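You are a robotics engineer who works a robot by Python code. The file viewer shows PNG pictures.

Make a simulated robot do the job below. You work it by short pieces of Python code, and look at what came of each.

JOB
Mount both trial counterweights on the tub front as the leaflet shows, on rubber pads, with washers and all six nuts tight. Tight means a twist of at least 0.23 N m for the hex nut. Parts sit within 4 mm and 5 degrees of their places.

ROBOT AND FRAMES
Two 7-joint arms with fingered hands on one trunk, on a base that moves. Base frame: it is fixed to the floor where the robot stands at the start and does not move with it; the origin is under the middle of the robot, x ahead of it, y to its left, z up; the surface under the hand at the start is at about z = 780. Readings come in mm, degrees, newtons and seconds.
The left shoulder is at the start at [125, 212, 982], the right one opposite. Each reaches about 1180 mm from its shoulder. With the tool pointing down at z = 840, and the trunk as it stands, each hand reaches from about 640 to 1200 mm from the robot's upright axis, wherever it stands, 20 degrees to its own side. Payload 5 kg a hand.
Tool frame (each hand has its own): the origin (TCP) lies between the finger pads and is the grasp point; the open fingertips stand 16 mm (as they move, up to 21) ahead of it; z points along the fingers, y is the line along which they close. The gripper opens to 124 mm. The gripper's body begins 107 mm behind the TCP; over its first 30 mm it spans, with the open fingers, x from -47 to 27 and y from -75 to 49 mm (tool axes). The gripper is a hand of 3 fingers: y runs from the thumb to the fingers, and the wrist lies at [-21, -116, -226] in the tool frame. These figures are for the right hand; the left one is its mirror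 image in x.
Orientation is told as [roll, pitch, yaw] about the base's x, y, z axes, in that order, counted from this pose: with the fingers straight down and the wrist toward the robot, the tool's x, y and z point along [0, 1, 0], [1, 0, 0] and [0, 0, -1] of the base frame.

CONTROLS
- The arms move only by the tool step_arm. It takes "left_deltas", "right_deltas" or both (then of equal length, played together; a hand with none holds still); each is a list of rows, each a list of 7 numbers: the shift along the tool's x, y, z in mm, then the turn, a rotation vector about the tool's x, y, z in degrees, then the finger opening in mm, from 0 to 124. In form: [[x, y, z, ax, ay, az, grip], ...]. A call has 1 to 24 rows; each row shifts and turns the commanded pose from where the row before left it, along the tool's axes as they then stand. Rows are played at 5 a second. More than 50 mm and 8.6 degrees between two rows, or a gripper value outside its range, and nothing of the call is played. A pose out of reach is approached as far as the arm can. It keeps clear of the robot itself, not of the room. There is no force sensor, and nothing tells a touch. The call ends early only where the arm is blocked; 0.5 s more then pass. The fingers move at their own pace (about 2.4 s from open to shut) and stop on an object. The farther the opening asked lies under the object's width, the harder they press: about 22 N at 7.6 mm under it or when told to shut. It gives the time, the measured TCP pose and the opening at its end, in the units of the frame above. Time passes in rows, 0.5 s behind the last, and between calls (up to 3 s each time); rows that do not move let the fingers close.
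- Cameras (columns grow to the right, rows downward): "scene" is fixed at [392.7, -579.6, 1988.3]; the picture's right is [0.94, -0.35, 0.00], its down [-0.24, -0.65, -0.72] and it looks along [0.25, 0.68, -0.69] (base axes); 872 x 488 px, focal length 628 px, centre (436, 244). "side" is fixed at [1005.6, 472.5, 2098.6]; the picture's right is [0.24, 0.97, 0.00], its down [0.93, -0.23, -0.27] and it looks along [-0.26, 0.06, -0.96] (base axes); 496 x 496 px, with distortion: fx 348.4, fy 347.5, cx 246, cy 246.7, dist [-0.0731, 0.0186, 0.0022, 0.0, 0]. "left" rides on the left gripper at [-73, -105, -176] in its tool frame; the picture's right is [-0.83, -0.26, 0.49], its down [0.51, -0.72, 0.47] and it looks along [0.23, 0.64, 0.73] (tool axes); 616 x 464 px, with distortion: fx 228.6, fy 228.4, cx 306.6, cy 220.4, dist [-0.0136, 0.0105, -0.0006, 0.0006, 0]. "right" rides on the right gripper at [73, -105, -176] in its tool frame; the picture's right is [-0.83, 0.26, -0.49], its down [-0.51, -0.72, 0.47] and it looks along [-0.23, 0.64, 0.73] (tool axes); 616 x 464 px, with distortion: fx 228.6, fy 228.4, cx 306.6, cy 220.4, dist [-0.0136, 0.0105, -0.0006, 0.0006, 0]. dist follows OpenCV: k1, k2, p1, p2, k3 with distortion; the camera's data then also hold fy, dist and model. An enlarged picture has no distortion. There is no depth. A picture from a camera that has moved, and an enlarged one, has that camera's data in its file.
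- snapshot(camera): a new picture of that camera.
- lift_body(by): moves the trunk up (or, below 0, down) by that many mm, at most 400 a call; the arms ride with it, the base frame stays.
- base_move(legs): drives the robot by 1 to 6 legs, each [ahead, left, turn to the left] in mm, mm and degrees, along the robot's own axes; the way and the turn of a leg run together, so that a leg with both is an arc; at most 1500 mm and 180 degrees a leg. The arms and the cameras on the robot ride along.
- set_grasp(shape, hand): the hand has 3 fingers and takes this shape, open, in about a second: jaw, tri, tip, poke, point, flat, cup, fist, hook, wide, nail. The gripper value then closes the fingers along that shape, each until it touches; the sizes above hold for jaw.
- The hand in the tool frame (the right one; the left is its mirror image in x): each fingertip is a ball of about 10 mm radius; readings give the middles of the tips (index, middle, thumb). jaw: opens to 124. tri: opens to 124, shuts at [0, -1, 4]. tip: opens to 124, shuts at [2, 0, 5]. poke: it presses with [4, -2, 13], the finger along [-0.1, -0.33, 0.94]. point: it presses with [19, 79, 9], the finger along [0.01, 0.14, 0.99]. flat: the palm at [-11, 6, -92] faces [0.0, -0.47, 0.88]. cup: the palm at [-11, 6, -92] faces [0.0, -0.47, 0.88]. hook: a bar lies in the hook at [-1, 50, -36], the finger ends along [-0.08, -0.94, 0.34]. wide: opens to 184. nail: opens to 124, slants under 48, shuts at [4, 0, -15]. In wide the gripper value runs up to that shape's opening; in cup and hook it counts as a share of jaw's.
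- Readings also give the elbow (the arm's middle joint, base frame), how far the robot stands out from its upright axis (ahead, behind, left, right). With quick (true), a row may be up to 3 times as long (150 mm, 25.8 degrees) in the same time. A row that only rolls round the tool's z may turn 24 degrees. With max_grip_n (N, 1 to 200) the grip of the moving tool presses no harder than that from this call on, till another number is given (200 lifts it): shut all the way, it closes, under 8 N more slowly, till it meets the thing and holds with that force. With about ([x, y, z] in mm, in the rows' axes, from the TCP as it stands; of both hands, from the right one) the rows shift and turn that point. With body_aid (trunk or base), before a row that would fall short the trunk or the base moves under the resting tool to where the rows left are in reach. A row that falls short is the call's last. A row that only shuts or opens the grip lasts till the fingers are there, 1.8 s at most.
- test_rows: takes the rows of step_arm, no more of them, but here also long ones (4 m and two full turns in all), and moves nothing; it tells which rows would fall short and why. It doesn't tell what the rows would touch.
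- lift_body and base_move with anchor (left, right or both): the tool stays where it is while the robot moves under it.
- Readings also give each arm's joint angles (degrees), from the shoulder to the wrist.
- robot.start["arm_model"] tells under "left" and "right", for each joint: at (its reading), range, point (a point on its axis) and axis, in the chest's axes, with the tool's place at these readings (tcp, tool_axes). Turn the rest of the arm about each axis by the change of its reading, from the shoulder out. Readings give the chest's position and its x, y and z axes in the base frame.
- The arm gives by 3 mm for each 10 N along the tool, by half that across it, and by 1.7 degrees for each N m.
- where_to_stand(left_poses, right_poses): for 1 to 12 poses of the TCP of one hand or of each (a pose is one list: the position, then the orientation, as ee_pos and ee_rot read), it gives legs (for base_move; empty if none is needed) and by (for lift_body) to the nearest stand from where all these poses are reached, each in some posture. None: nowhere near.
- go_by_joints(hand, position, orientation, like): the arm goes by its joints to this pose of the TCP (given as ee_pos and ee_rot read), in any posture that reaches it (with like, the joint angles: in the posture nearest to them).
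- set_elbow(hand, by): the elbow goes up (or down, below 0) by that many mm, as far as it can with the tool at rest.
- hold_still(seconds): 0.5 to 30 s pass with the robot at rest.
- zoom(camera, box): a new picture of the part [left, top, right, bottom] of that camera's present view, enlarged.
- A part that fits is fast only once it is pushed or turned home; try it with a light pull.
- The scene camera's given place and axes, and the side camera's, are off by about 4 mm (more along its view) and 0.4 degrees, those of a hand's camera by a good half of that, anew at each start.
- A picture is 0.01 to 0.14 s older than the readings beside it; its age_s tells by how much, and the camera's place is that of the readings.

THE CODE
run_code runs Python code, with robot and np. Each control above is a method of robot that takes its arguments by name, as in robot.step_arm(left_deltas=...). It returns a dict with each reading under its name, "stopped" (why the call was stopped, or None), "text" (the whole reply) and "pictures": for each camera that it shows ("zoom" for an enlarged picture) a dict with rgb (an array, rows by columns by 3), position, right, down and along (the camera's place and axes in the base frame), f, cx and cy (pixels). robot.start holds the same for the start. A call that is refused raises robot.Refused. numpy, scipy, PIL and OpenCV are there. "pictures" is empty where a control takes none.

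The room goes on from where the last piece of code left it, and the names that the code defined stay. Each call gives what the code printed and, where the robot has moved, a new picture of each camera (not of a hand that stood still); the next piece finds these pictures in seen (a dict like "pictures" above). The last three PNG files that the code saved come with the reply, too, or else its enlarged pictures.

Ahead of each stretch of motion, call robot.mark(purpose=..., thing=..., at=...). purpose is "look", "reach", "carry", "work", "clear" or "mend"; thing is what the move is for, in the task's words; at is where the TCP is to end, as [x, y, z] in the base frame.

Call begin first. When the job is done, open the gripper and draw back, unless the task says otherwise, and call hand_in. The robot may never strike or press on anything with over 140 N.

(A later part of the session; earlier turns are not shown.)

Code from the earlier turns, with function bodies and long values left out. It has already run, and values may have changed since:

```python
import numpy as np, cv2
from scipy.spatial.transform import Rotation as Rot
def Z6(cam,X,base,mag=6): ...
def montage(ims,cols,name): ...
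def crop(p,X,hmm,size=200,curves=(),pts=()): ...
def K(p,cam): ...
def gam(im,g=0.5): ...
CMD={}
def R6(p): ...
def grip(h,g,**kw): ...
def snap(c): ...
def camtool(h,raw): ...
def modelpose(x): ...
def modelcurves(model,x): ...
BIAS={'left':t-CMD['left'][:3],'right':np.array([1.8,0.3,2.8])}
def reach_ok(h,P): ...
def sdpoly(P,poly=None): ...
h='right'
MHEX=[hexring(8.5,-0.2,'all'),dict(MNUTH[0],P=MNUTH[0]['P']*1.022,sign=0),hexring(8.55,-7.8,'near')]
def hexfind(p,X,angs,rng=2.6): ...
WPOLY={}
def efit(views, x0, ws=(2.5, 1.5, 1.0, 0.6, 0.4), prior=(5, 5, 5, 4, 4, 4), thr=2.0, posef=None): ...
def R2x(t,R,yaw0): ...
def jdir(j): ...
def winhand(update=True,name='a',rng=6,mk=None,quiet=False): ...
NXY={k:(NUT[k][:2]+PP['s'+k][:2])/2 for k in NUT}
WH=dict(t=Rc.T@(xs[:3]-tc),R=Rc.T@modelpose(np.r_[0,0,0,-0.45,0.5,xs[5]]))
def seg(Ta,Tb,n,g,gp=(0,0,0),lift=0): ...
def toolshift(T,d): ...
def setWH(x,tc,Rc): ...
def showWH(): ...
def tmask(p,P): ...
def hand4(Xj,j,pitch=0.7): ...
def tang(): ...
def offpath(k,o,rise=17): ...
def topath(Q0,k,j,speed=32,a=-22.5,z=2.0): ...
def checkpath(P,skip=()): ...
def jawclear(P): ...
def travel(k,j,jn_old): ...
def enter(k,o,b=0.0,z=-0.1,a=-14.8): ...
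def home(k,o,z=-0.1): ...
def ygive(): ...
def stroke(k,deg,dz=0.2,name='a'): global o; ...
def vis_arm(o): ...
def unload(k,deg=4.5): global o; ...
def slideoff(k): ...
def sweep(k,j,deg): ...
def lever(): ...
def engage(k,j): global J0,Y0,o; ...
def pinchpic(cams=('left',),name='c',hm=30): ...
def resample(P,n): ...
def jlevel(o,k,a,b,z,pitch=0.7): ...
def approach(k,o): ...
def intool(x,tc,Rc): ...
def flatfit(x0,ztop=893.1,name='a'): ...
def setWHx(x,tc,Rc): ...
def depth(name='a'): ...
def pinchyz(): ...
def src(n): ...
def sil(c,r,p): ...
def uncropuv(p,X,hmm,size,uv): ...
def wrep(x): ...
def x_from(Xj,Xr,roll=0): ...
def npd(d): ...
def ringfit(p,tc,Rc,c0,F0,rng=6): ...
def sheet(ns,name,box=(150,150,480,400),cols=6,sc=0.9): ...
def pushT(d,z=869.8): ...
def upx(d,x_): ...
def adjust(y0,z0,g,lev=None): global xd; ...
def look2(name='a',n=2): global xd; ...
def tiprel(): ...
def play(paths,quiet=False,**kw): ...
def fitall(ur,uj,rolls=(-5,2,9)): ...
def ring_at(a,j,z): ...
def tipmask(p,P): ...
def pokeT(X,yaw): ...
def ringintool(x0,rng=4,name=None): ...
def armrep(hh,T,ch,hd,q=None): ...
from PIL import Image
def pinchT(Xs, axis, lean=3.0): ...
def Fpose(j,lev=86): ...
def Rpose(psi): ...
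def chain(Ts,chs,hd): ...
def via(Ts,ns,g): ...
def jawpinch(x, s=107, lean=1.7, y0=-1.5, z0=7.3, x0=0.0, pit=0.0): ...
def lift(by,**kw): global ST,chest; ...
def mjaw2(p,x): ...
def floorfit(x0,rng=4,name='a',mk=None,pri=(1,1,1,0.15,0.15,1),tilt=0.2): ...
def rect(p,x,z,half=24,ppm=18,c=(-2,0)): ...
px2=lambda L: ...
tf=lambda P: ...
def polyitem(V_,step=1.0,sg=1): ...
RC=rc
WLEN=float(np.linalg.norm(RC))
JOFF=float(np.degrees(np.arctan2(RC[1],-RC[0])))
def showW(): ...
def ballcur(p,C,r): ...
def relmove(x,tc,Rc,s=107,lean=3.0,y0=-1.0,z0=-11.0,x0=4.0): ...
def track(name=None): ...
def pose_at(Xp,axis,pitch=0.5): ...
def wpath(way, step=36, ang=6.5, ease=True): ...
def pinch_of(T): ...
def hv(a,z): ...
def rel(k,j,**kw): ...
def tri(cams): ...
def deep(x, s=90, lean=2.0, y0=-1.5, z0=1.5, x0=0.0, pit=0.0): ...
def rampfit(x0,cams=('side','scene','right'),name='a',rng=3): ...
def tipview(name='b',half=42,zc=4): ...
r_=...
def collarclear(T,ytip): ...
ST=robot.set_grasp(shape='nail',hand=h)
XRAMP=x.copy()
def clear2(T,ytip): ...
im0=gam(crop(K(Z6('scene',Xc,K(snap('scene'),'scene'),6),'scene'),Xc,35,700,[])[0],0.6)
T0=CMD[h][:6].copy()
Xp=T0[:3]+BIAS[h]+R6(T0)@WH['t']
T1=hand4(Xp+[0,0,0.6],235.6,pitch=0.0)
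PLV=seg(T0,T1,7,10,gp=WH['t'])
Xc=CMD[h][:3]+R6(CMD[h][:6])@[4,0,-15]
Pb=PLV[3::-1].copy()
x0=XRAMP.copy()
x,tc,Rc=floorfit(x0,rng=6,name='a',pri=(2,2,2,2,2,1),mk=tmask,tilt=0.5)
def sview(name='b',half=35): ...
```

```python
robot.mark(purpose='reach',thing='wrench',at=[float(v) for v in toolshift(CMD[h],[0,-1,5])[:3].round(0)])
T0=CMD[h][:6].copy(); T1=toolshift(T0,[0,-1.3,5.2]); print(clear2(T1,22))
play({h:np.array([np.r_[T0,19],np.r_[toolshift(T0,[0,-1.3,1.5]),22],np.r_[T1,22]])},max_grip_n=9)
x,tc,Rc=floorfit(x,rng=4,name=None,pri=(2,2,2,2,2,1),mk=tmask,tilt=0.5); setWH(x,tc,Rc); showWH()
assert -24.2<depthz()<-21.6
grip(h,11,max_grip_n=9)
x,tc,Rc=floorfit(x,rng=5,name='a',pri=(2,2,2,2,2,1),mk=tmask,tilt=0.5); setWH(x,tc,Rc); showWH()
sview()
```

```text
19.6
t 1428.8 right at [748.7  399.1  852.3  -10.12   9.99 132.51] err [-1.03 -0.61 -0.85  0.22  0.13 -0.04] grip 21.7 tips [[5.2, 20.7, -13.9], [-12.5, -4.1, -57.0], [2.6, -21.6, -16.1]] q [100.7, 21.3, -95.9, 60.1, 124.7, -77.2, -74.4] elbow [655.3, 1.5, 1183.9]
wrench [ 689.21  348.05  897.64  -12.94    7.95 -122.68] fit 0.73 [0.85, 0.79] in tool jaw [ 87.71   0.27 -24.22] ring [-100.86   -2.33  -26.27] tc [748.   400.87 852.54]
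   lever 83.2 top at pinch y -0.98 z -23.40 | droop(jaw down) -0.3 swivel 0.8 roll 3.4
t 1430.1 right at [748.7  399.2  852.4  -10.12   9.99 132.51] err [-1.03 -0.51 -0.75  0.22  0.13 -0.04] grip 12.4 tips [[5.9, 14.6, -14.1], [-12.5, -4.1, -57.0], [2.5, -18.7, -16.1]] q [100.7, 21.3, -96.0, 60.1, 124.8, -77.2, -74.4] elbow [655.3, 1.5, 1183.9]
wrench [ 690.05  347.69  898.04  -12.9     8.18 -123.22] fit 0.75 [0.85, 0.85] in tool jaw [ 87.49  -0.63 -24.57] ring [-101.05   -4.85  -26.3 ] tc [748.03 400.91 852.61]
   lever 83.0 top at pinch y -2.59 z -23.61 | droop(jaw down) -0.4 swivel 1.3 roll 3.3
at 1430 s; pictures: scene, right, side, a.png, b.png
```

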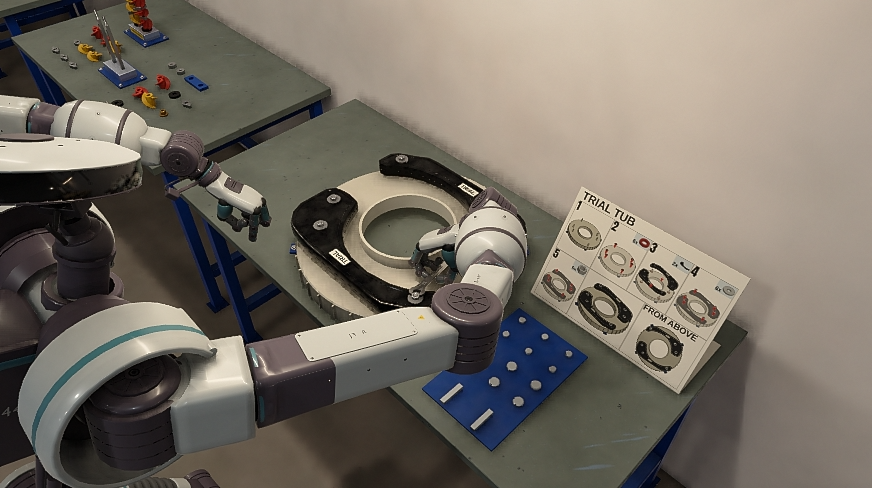

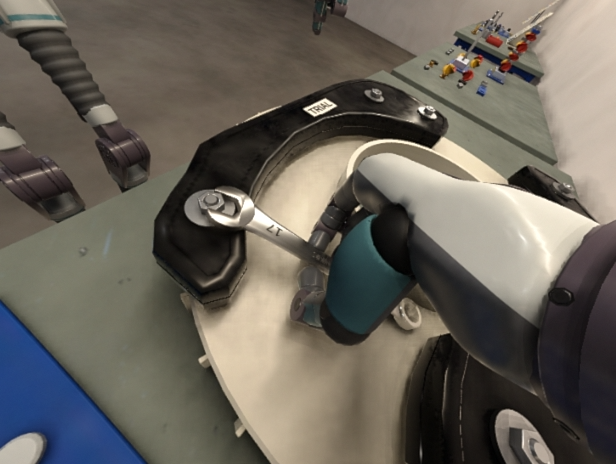

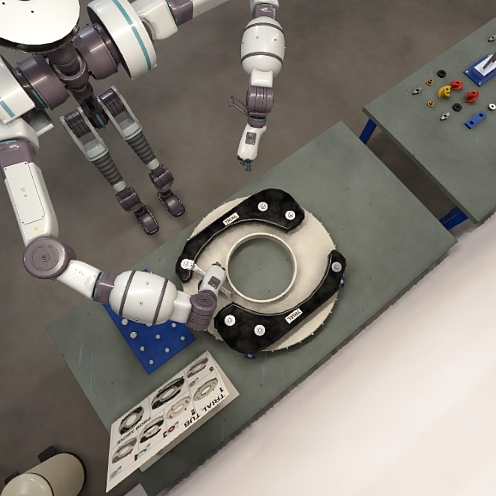

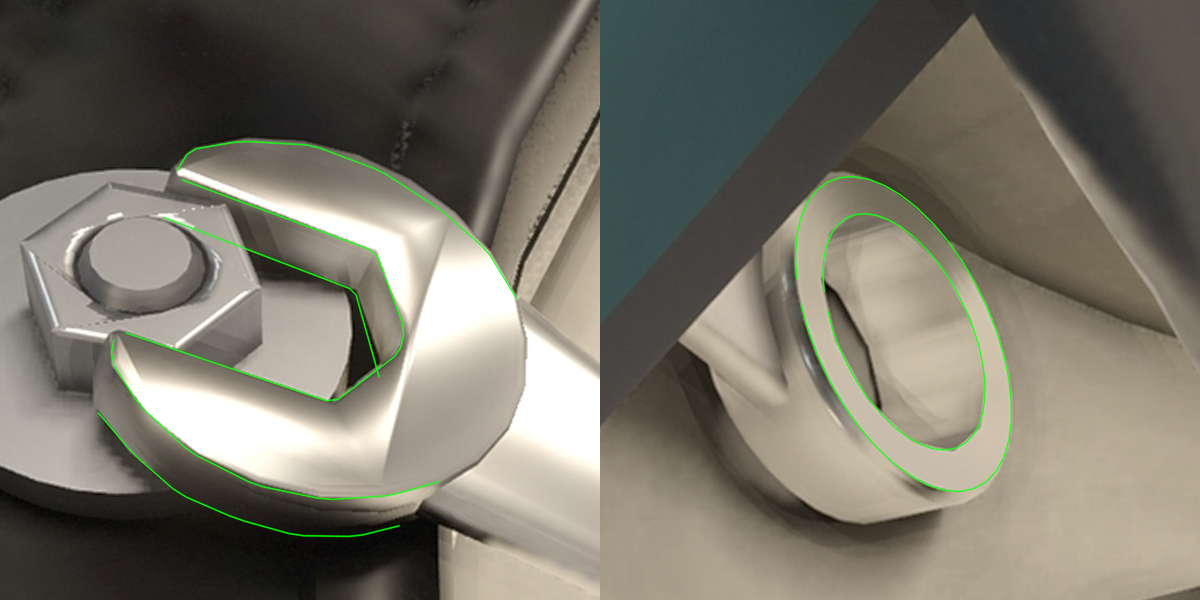

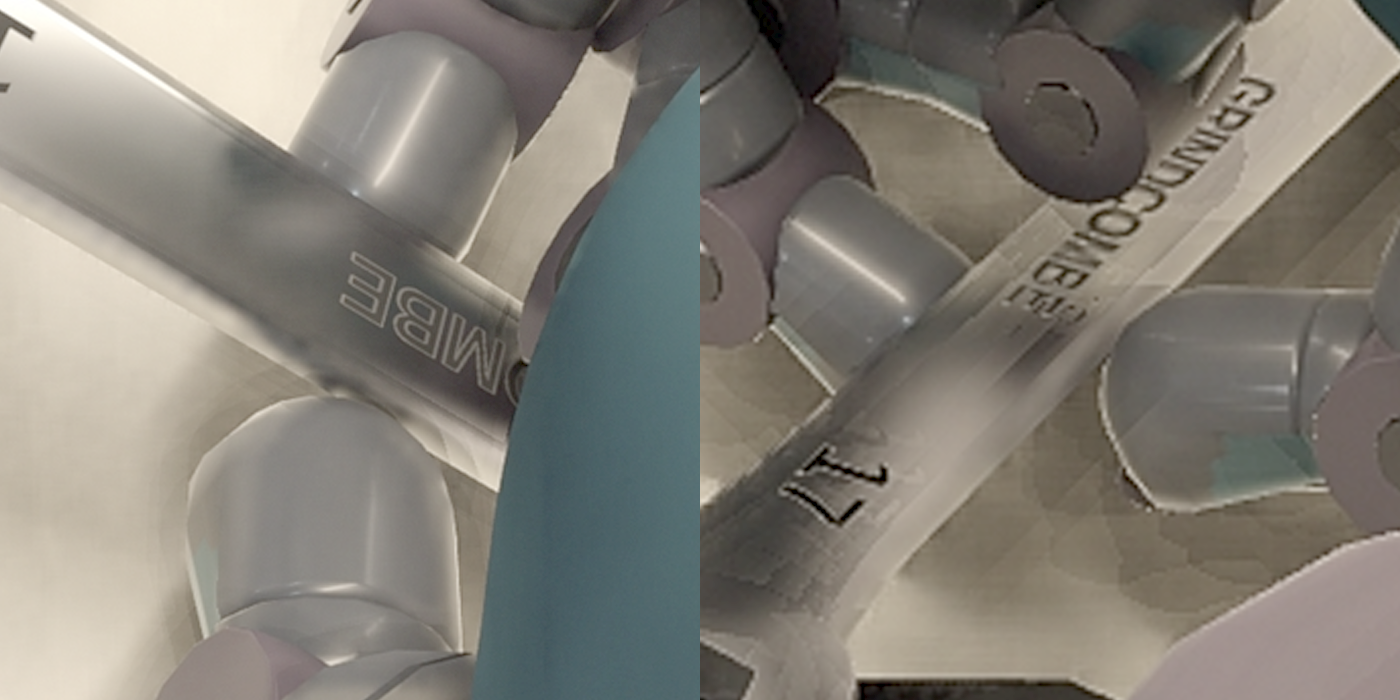

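```python
GFIX=11; LEV=83.0
T0=CMD[h][:6].copy(); Xp=T0[:3]+BIAS[h]+R6(T0)@WH['t']; print(Xp, x[:3])
T1=hand4(Xp+[0,0,0.9],235.6,pitch=0.0); print(T0,T1)
PLV=seg(T0,T1,7,11,gp=WH['t']); reach_ok(h,PLV)
robot.mark(purpose='work',thing='wrench on hex nut',at=[float(v) for v in T1[:3].round(0)])
play({h:PLV[:4]})
x,V_,tc,Rc=winhand(rng=6,name='a'); showWH(); print(x.round(2))
sview()
```

```text
[691.15 346.72 899.01] [690.05 347.69 898.04]
[749.73 399.71 853.15 -10.34   9.86 132.55] [755.95 406.18 875.62   2.74   1.82 131.64]
t 1431.2 right at [753.7  403.8  865.7   -4.96   6.7  132.06] err [ 1.09  0.85  3.68  0.03  0.09 -0.12] grip 10.2 tips [[5.5, 12.9, -15.3], [-11.3, -4.1, -67.3], [2.9, -15.3, -17.3]] q [100.8, 24.6, -94.1, 65.4, 123.3, -72.2, -75.1] elbow [659.0, -22.1, 1186.1]
in hand: jaw [ 86.29  -3.8  -25.86] ring [-102.19    2.74  -25.62] turn [-2.41  0.61 -3.28] fit 0.38 [0.73, 0.29] t 1431.2
   lever 83.0 top at pinch y -2.59 z -23.61 | droop(jaw down) -0.4 swivel 1.3 roll 3.3
[ 697.06  346.06  902.99   -6.75    7.2  -120.37]
at 1431 s; pictures: scene, right, side, a.png, b.png
```

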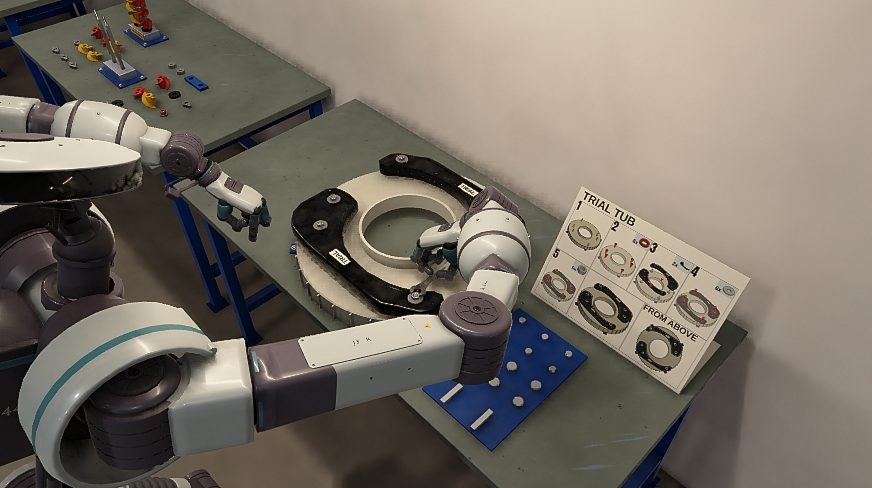

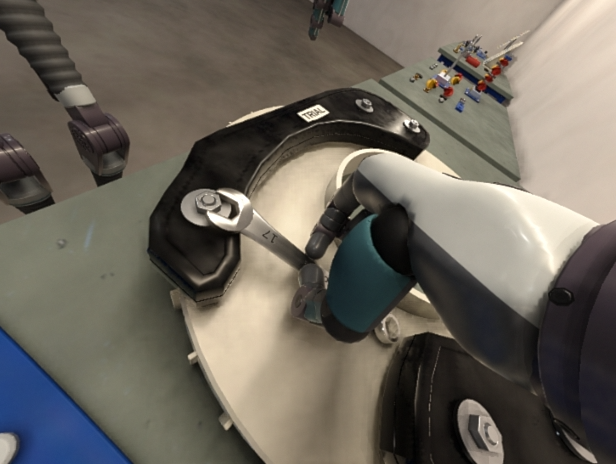

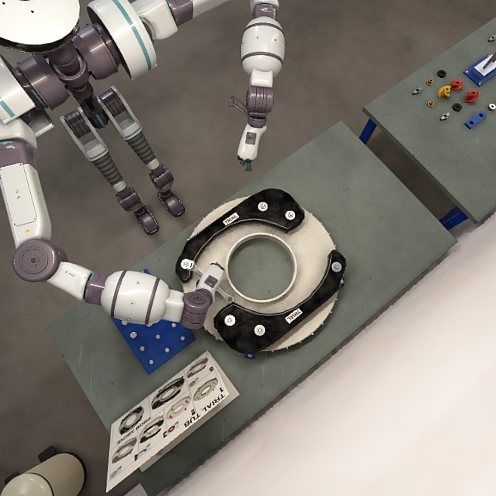

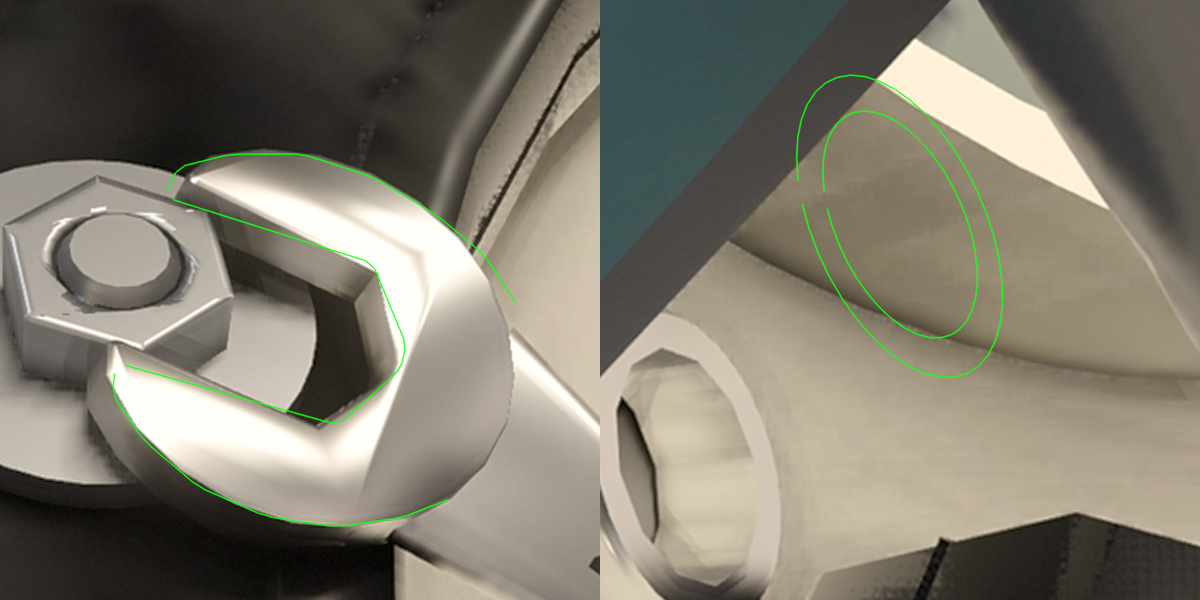

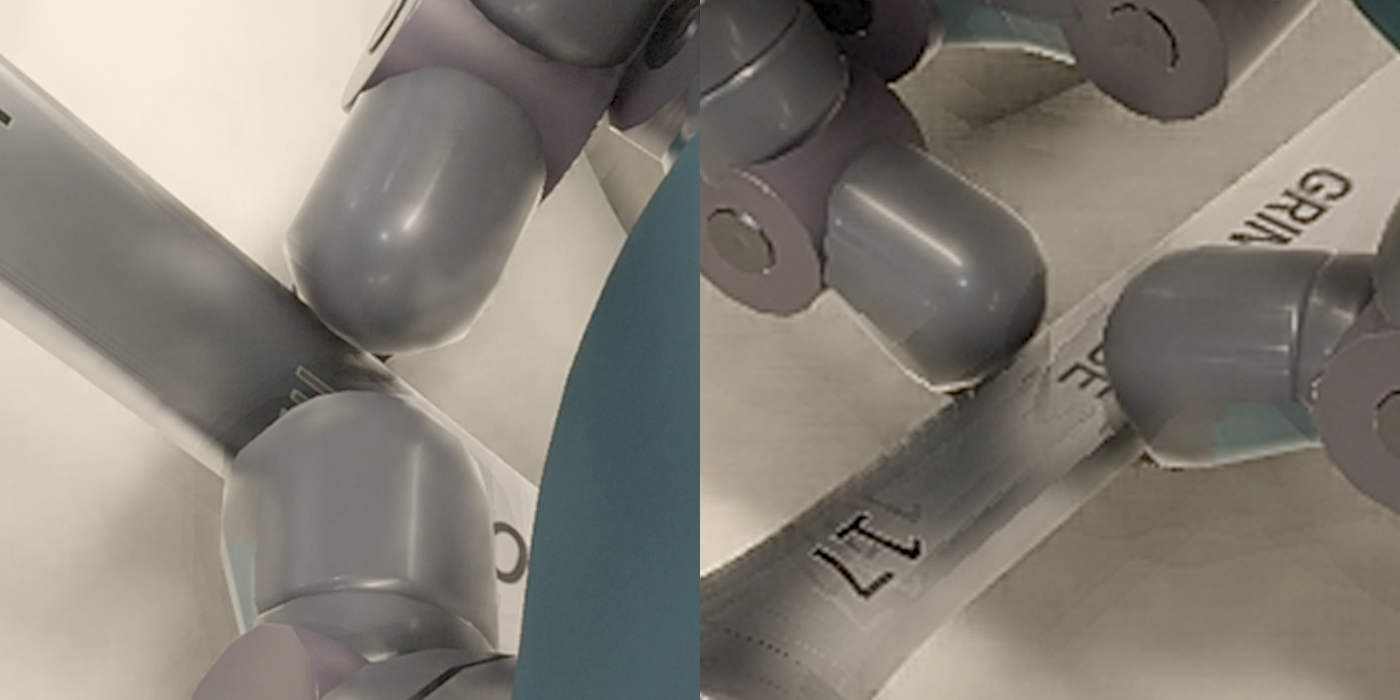

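```python
x0=x_from(np.r_[692.0,350.0,897.0],np.r_[692.0+182*np.cos(np.radians(36)),350.0+182*np.sin(np.radians(36)),853.2]); x0[5]+=JOFF-14.2
x,tc,Rc=rampfit(x0,name=None,rng=9)
x,tc,Rc=rampfit(x,name='a',rng=3)
x1,tc,Rc=floorfit(x,rng=4,name=None,pri=(2,2,2,3,3,1),mk=tmask,tilt=1.5); setWH(x1,tc,Rc); showWH(); tiprel()
Xc=CMD[h][:3]+R6(CMD[h][:6])@[4,0,-10]
Image.fromarray(gam(crop(K(Z6('left',Xc,K(snap('left'),'left'),6),'left'),Xc,50,900,[])[0],0.6)).save('b.png')
```

```text
side jaw 0.84 [ 0.1 -1.9  0.2]
   side ring 0.95 [-2.7  0.8  0.3]
   scene jaw 0.83 [ 0.2 -1.2 -0.9]
   scene ring 0.21 [-4.8  8.4  5.8]
   right jaw 0.87 [ 0.5 -1.4 -0.8]
   right ring 0.8 [-1.9  0.1 -0.4]
wrench [ 691.52  348.09  895.73   -7.73   11.67 -127.96] roll -0.8 axis 216.9 slope 14.0 fit 0.55 ring [838.5 458.2 853.1]
   side jaw 0.85 [ 0.3 -0.1 -0.1]
   side ring 0.92 [-0.6  0.1  0.1]
   scene jaw 0.84 [0.5 0.9 0.9]
   scene ring 0.11 [-2.   2.9  1.8]
   right jaw 0.89 [ 0.4  0.5 -0.1]
   right ring 0.77 [ 0.1 -0.5 -0.4]
wrench [ 691.56  348.09  895.79   -7.82   11.63 -127.95] roll -0.7 axis 216.8 slope 14.0 fit 0.55 ring [838.6 458.2 853.1]
wrench [ 693.44  347.94  897.3    -8.49   12.37 -127.44] fit 0.76 [0.89, 0.79] in tool jaw [ 86.8   -0.05 -19.97] ring [-100.35  -16.16   -3.11] tc [754.32 403.86 864.13]
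   lever 83.1 top at pinch y -7.11 z -10.84 | droop(jaw down) -6.0 swivel 4.9 roll -1.3
index along 79.9 lateral 19.9 above top 3.9
thumb along 84.7 lateral -7.9 above top 6.8
at 1431 s; pictures: a.png, b.png
```

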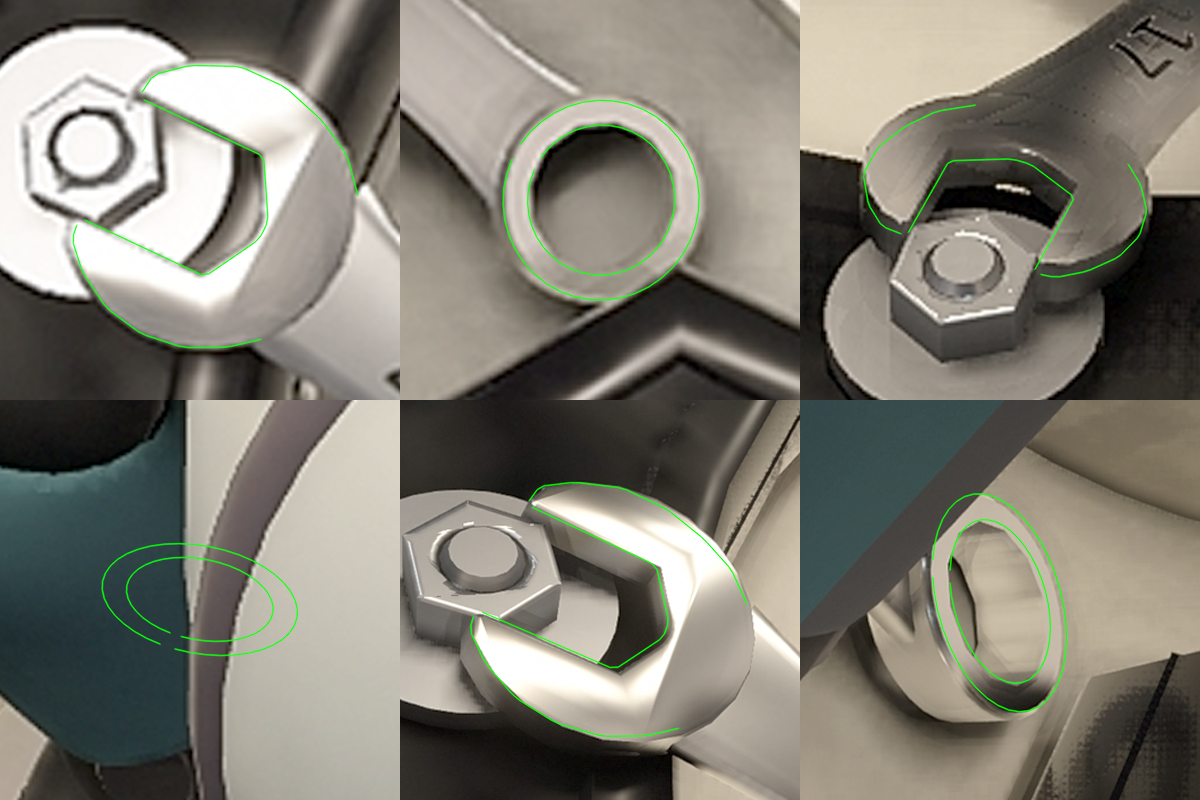

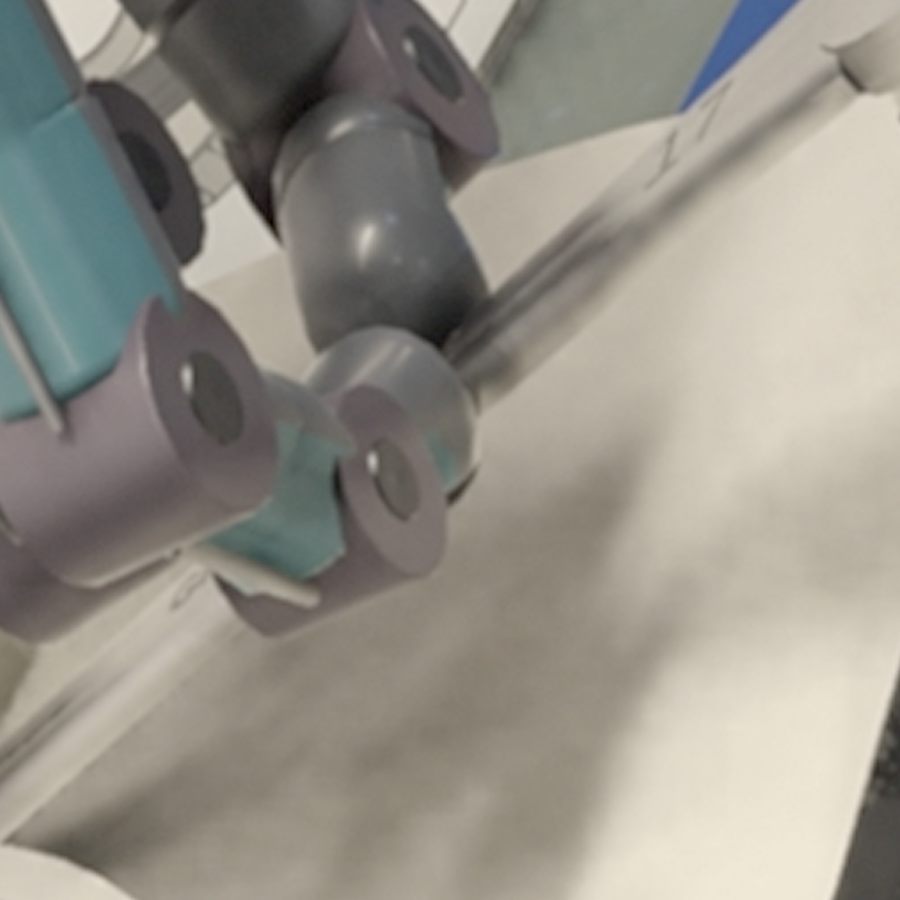

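```python
GFIX=None
robot.mark(purpose='mend',thing='wrench',at=[float(v) for v in CMD[h][:3].round(0)])
T0=CMD[h][:6].copy()
play({h:np.array([np.r_[T0,11],np.r_[toolshift(T0,[0,-1,-5]),30],np.r_[toolshift(T0,[0,-3,-6]),30],np.r_[toolshift(T0,[0,-4,-6]),30]])},max_grip_n=10)
x,tc,Rc=rampfit(x,name='a',rng=5); XRAMP=x.copy()
x1,tc,Rc=floorfit(x,rng=4,name=None,pri=(2,2,2,2,2,1),mk=tmask,tilt=0.7); setWH(x1,tc,Rc); showWH(); tiprel()
rg=x[:3]+modelpose(x)@np.r_[RC,0]; print('ring to far weight',sdpoly(rg[None,:2],WPOLY['far']),'to collar',np.linalg.norm(rg[:2]-[752.2,595.5])-128)
d_=WPOLY['far']-NXY['F']; print(np.c_[np.degrees(np.arctan2(d_[:,1],d_[:,0])),np.linalg.norm(d_,axis=1)][np.linalg.norm(d_,axis=1)<260].round(0).tolist())
```

```text
t 1432.5 right at [755.9  400.2  868.4   -5.03   6.77 132.06] err [-0.08 -0.31  0.5  -0.04  0.16 -0.12] grip 30.0 tips [[4.8, 25.3, -14.2], [-12.1, -4.0, -57.6], [2.6, -25.9, -16.3]] q [100.9, 24.9, -93.8, 65.4, 123.2, -72.7, -75.2] elbow [659.7, -28.9, 1186.9]
   side jaw 0.89 [-0.5 -1.3  0.3]
   side ring 0.63 [ 3.  -4.8 -0.3]
   scene jaw 0.77 [-0.7 -0.2 -0.4]
   scene ring 0.25 [-3.6  4.2  2.4]
   right jaw 0.72 [-0.2 -0.1  0.1]
   right ring 0.51 [ 3.9 -4.6 -3.1]
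wrench [ 691.18  346.77  897.63  -12.23    9.09 -129.05] roll 4.7 axis 215.1 slope 14.5 fit 0.61 ring [841.1 452.3 853.3]
wrench [ 691.44  347.38  897.85  -13.91    8.2  -129.91] fit 0.75 [0.86, 0.79] in tool jaw [ 86.21   3.97 -17.34] ring [-99.78 -22.06  -0.12] tc [755.29 400.08 867.94]
   lever 83.0 top at pinch y -7.65 z -8.06 | droop(jaw down) -6.1 swivel 8.0 roll 5.5
index along 77.5 lateral 31.8 above top 9.2
thumb along 86.6 lateral -18.6 above top 6.6
ring to far weight [15.06] to collar 40.85893352455048
[[15.0, 215.0], [12.0, 236.0], [38.0, 214.0], [29.0, 204.0], [21.0, 205.0]]
at 1432 s; pictures: scene, right, side, a.png
```

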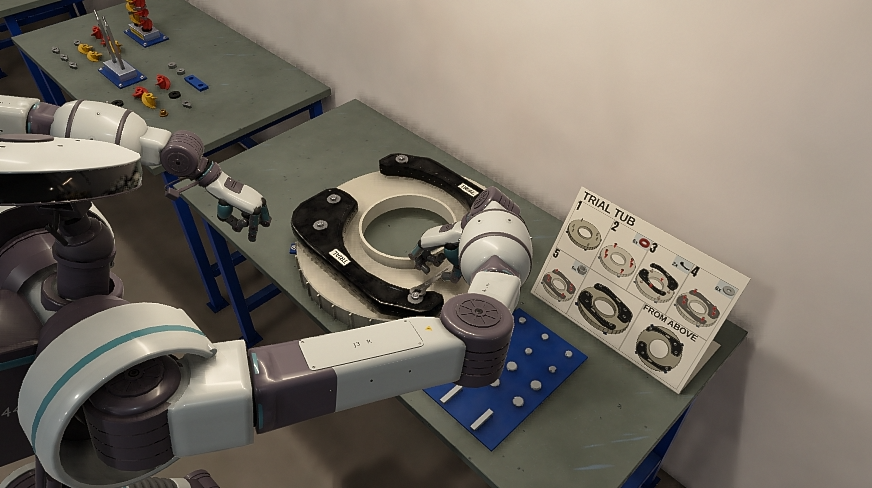

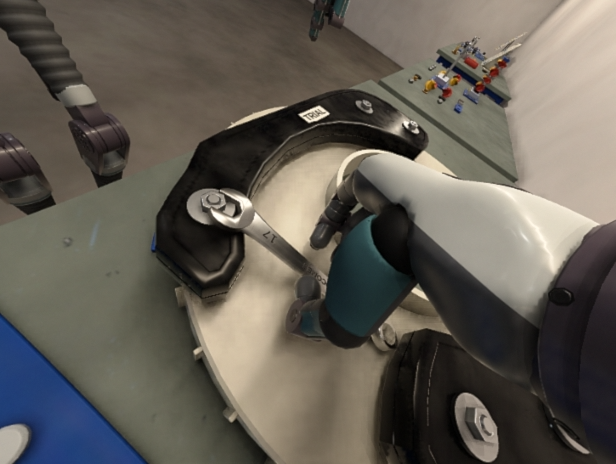

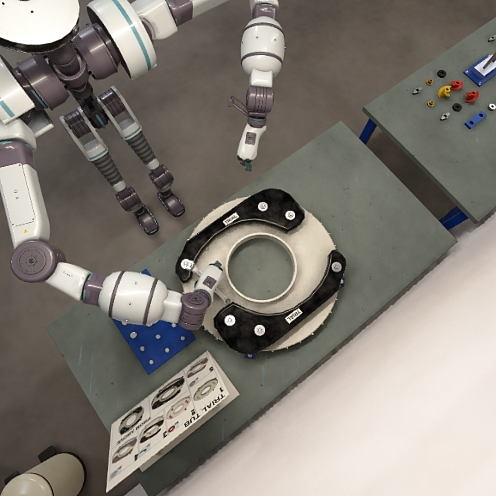

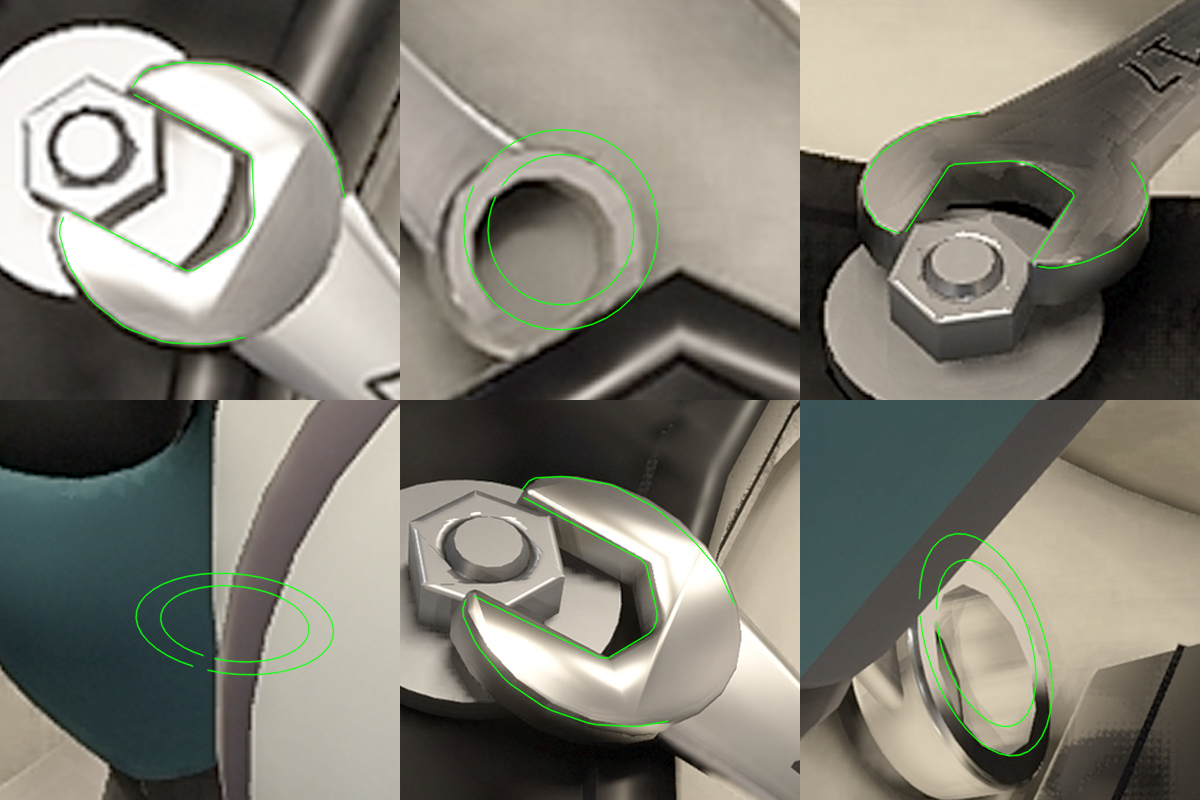

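```python
x0=x1.copy(); x0[:3]=XRAMP[:3]
x,tc,Rc=rampfit(x0,name=None,rng=4); x,tc,Rc=rampfit(x,name='a',rng=2); XRAMP=x.copy()
def nutang(k,guess,cams=('side','scene',h),name=None):
    Xn=np.r_[NXY[k],899.3]; ims=[]; out=[]
    for c_ in cams:
        q=K(Z6(c_,Xn,K(snap(c_),c_),6),c_); q['cam']=c_
        sc,Xh,ah=hexfind(q,Xn.copy(),guess+np.arange(-12,12.1,2.),rng=3.0)
        xn,frn,_=efit([(q,MHEX[:1],0.2,None)],np.r_[Xh,0,0,ah],ws=(0.6,0.4,0.3),prior=(1,1,0.001,0.001,0.001,2))
        print(k,c_,round(sc,2),round(frn,2),(xn[:3]-Xn).round(2)[:2],round(xn[5],1)); out.append(xn[5]); ims.append(gam(crop(q,Xn,24,500,modelcurves(MHEX,xn)[:1])[0],0.8))
    if name: montage(ims,len(ims),name)
    return out
nutang('F',23,name='b')
r_=x[:3]-np.r_[NXY['F'],899.3]; print('a %.2f b %.2f z %.2f'%(r_@jdir(231),r_@jdir(321),r_[2]))
rg=x[:3]+modelpose(x)@np.r_[RC,0]; print('ring to far weight',sdpoly(rg[None,:2],WPOLY['far']))
```

```text
side jaw 0.93 [ 0.4  0.1 -0.1]
   side ring 0.85 [ 0.1 -0.4  0. ]
   scene jaw 0.82 [-0.5 -0.2 -0.3]
   scene ring 0.11 [4.3 0.9 2.5]
   right jaw 0.83 [0.1 0.9 0.2]
   right ring 0.8 [0.1 0.3 0.3]
wrench [ 691.17  347.02  897.88  -14.13    7.92 -129.91] roll 7.2 axis 213.9 slope 14.5 fit 0.70 ring [843.1 449.5 853.5]
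   side jaw 0.93 [ 0.5 -0.2 -0.1]
   side ring 0.84 [ 0.1 -0.4  0. ]
   scene jaw 0.79 [-0.2 -0.6 -0.5]
   scene ring 0.07 [-1.5  1.6  0.8]
   right jaw 0.85 [0.2 0.3 0. ]
   right ring 0.81 [-0.  0.  0.]
wrench [ 691.24  346.99  897.9   -14.01    8.01 -129.92] roll 7.1 axis 213.9 slope 14.5 fit 0.67 ring [843.2 449.5 853.4]
F side 0.86 0.91 [-0.58  1.41] 19.7
F scene 0.83 0.98 [-0.13  0.09] 19.7
F right 0.76 0.83 [0.5  0.87] 20.2
a -14.47 b -0.08 z -1.40
ring to far weight [13.77]
at 1432 s; pictures: a.png, b.png
```

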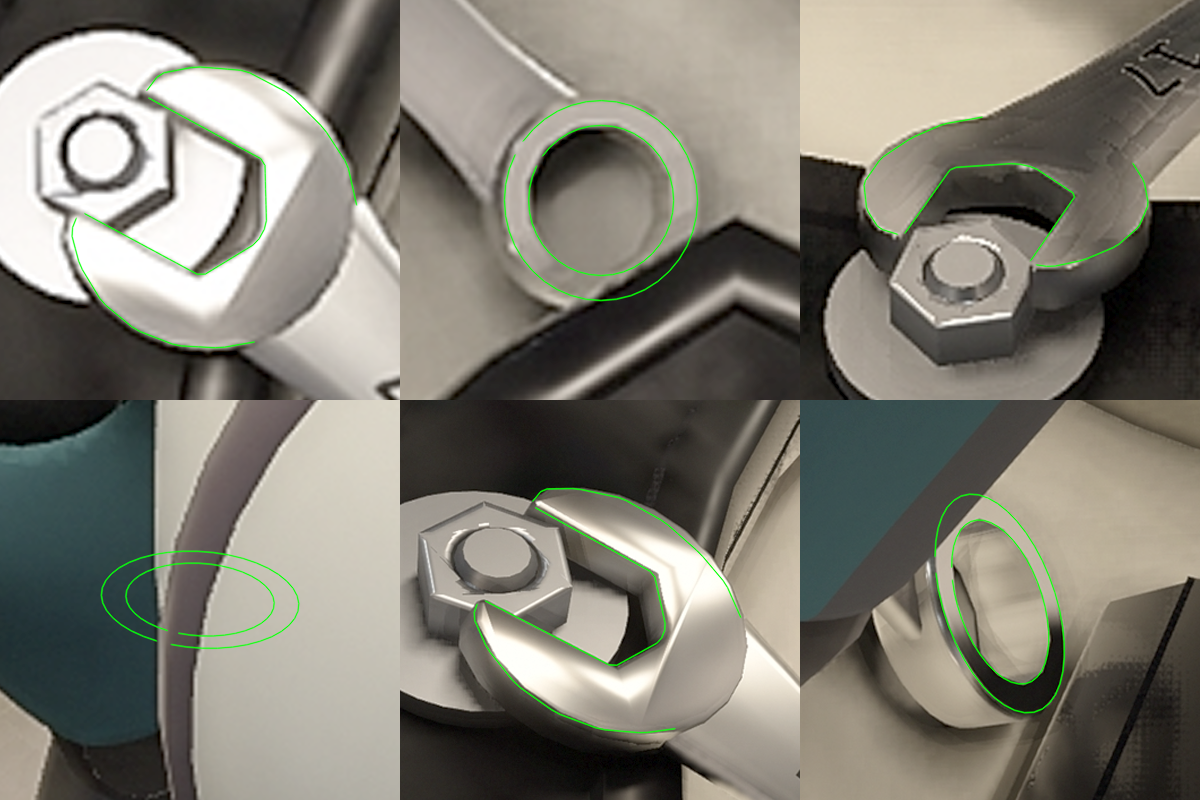

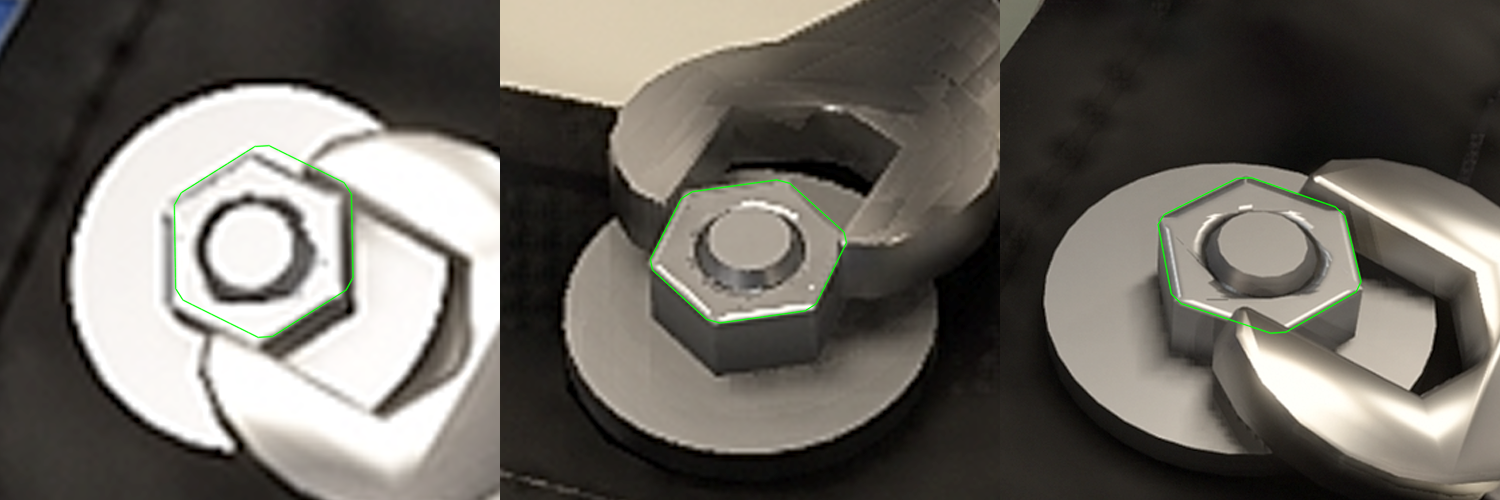

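```python
xr=XRAMP.copy(); Rw=modelpose(xr); e=-Rw@np.r_[RC,0]/WLEN
xr=R2x(xr[:3],Rot.from_rotvec(np.radians(-1.5)*e).as_matrix()@Rw,xr[5])
TD=deep(xr,s=110,lean=3.3,y0=-2.8,z0=-11.5,x0=4.3); print(TD,TD-CMD[h][:6])
robot.mark(purpose='reach',thing='wrench',at=[float(v) for v in TD[:3].round(0)])
T0=CMD[h][:6].copy(); P=seg(T0,TD,4,28); P[0,6]=30; P[:,6]=[30,30,30,26,26]; reach_ok(h,P)
play({h:P},max_grip_n=10)
x,tc,Rc=floorfit(XRAMP,rng=4,name='a',pri=(2,2,2,2,2,1),mk=tmask,tilt=0.7); setWH(x,tc,Rc); showWH(); tiprel()
sview()
```

```text
[754.71 391.73 865.37 -10.02  10.77 124.18] [-1.28 -8.78 -2.53 -5.03  4.16 -7.99]
t 1433.7 right at [753.9  391.6  865.3  -10.14  10.88 124.  ] err [-0.81 -0.13 -0.07 -0.12  0.1  -0.18] grip 25.7 tips [[5.2, 21.9, -14.9], [-12.1, -4.0, -57.6], [3.0, -22.6, -15.5]] q [101.8, 24.5, -96.6, 64.4, 124.3, -72.5, -65.9] elbow [661.9, -22.5, 1196.4]
wrench [ 691.33  346.62  897.87  -14.13    8.46 -130.  ] fit 0.75 [0.86, 0.81] in tool jaw [ 82.55  -3.82 -11.25] ring [-106.02   -3.26  -13.87] tc [753.41 392.09 865.7 ]
   lever 78.1 top at pinch y -3.72 z -10.70 | droop(jaw down) -0.1 swivel -0.1 roll 4.7
index along 77.4 lateral 25.2 above top 6.3
thumb along 79.5 lateral -19.2 above top 3.2
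at 1434 s; pictures: scene, right, side, a.png, b.png
```

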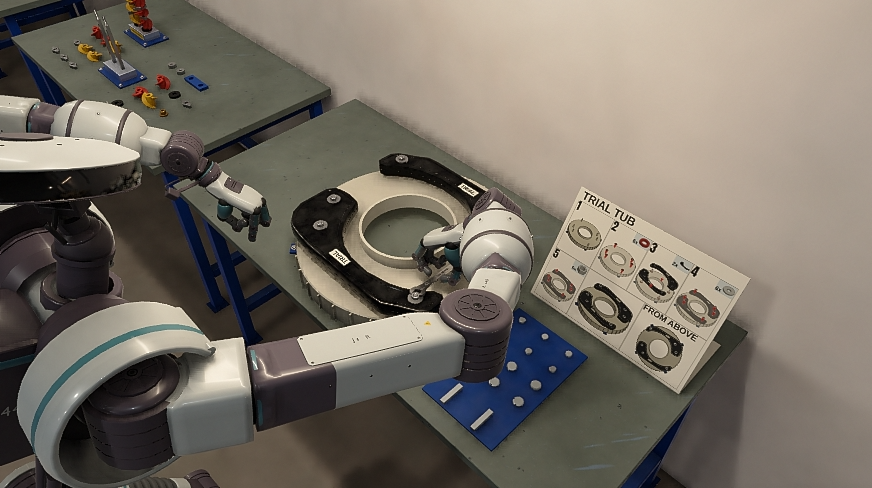

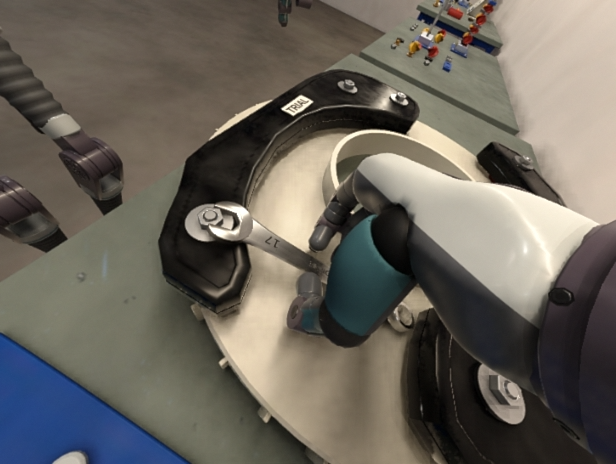

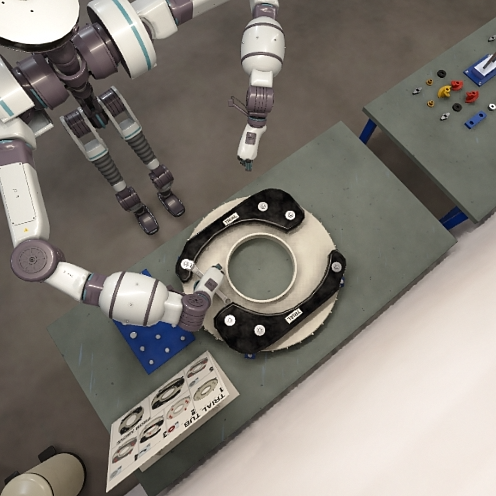

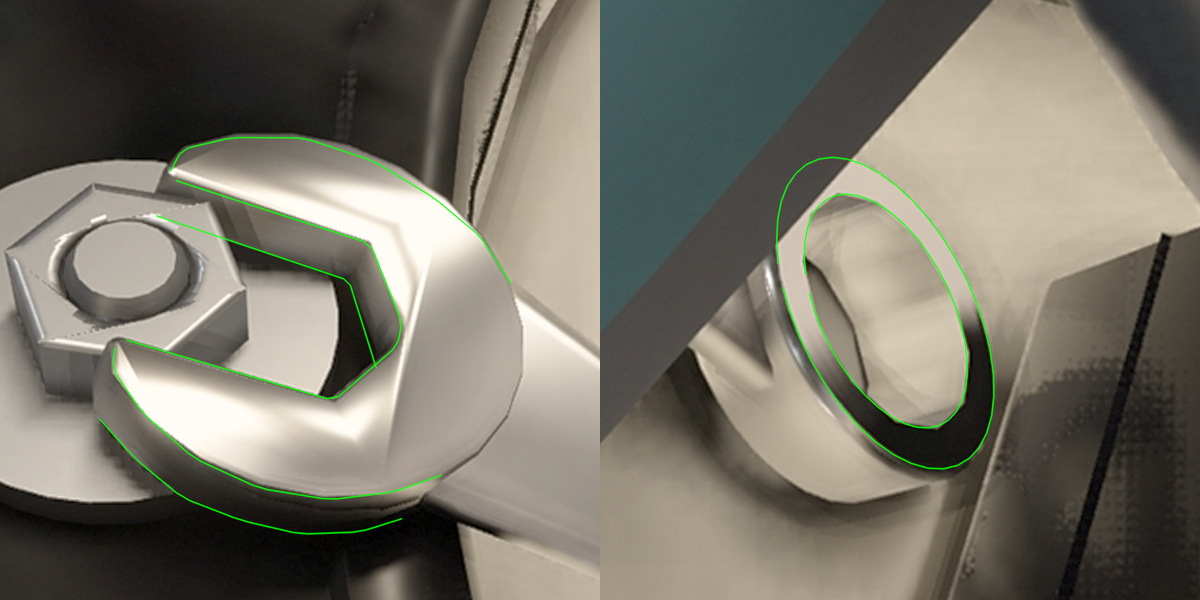

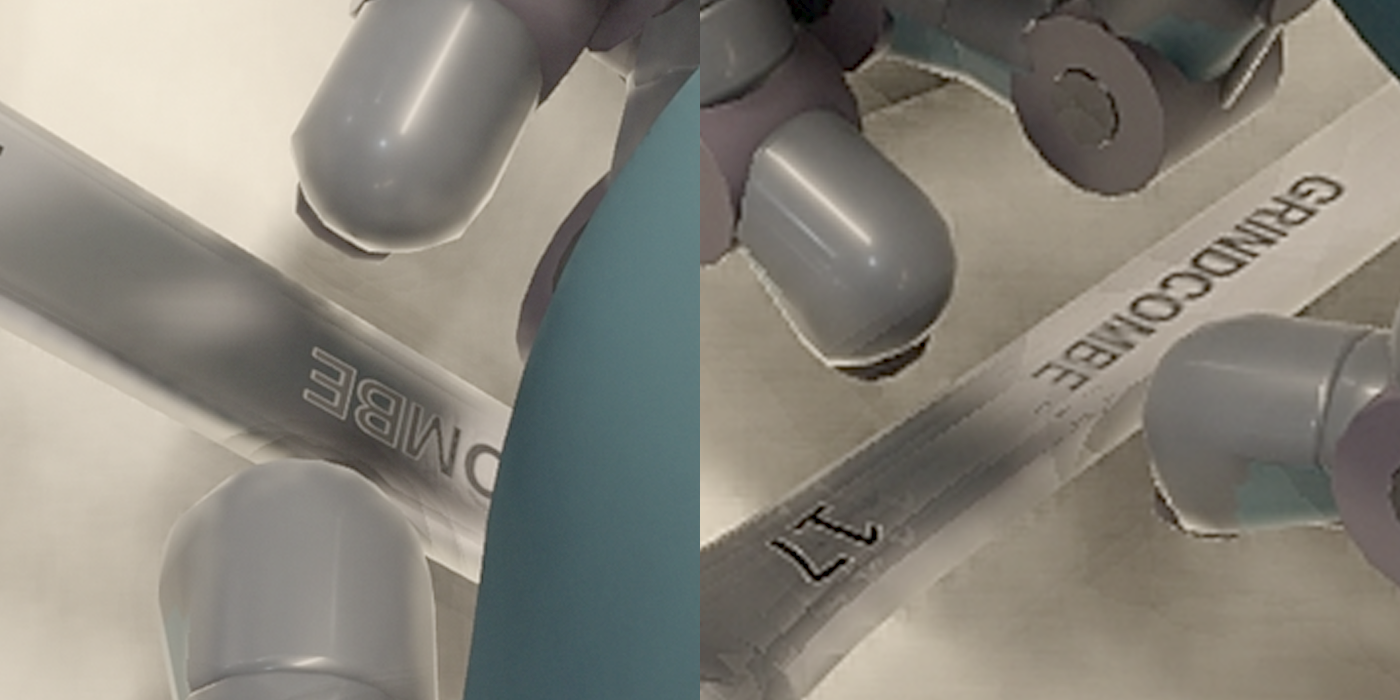

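```python
grip(h,0,max_grip_n=10)
x,tc,Rc=floorfit(x,rng=6,name='a',pri=(2,2,2,3,3,1),mk=tmask,tilt=1.0); setWH(x,tc,Rc); showWH(); tiprel()
sview()
```

```text
t 1435.0 right at [754.6  392.4  868.   -10.17  11.1  124.01] err [-0.11  0.67  2.63 -0.15  0.33 -0.17] grip 7.8 tips [[5.8, 12.4, -14.8], [-12.1, -4.0, -57.6], [3.3, -17.7, -15.3]] q [101.9, 24.4, -96.6, 64.3, 124.3, -72.6, -65.9] elbow [661.5, -19.9, 1196.9]
wrench [ 691.99  341.39  904.09  -10.39    9.09 -129.98] fit 0.49 [0.69, 0.31] in tool jaw [ 85.37 -11.23 -17.44] ring [-103.03   -8.69  -25.6 ] tc [751.18 393.09 864.8 ]
   lever 80.9 top at pinch y -10.17 z -19.26 | droop(jaw down) 1.6 swivel -0.8 roll 1.1
index along 79.8 lateral 22.7 above top -4.0
thumb along 81.9 lateral -7.5 above top -4.1
at 1435 s; pictures: scene, right, side, a.png, b.png
```

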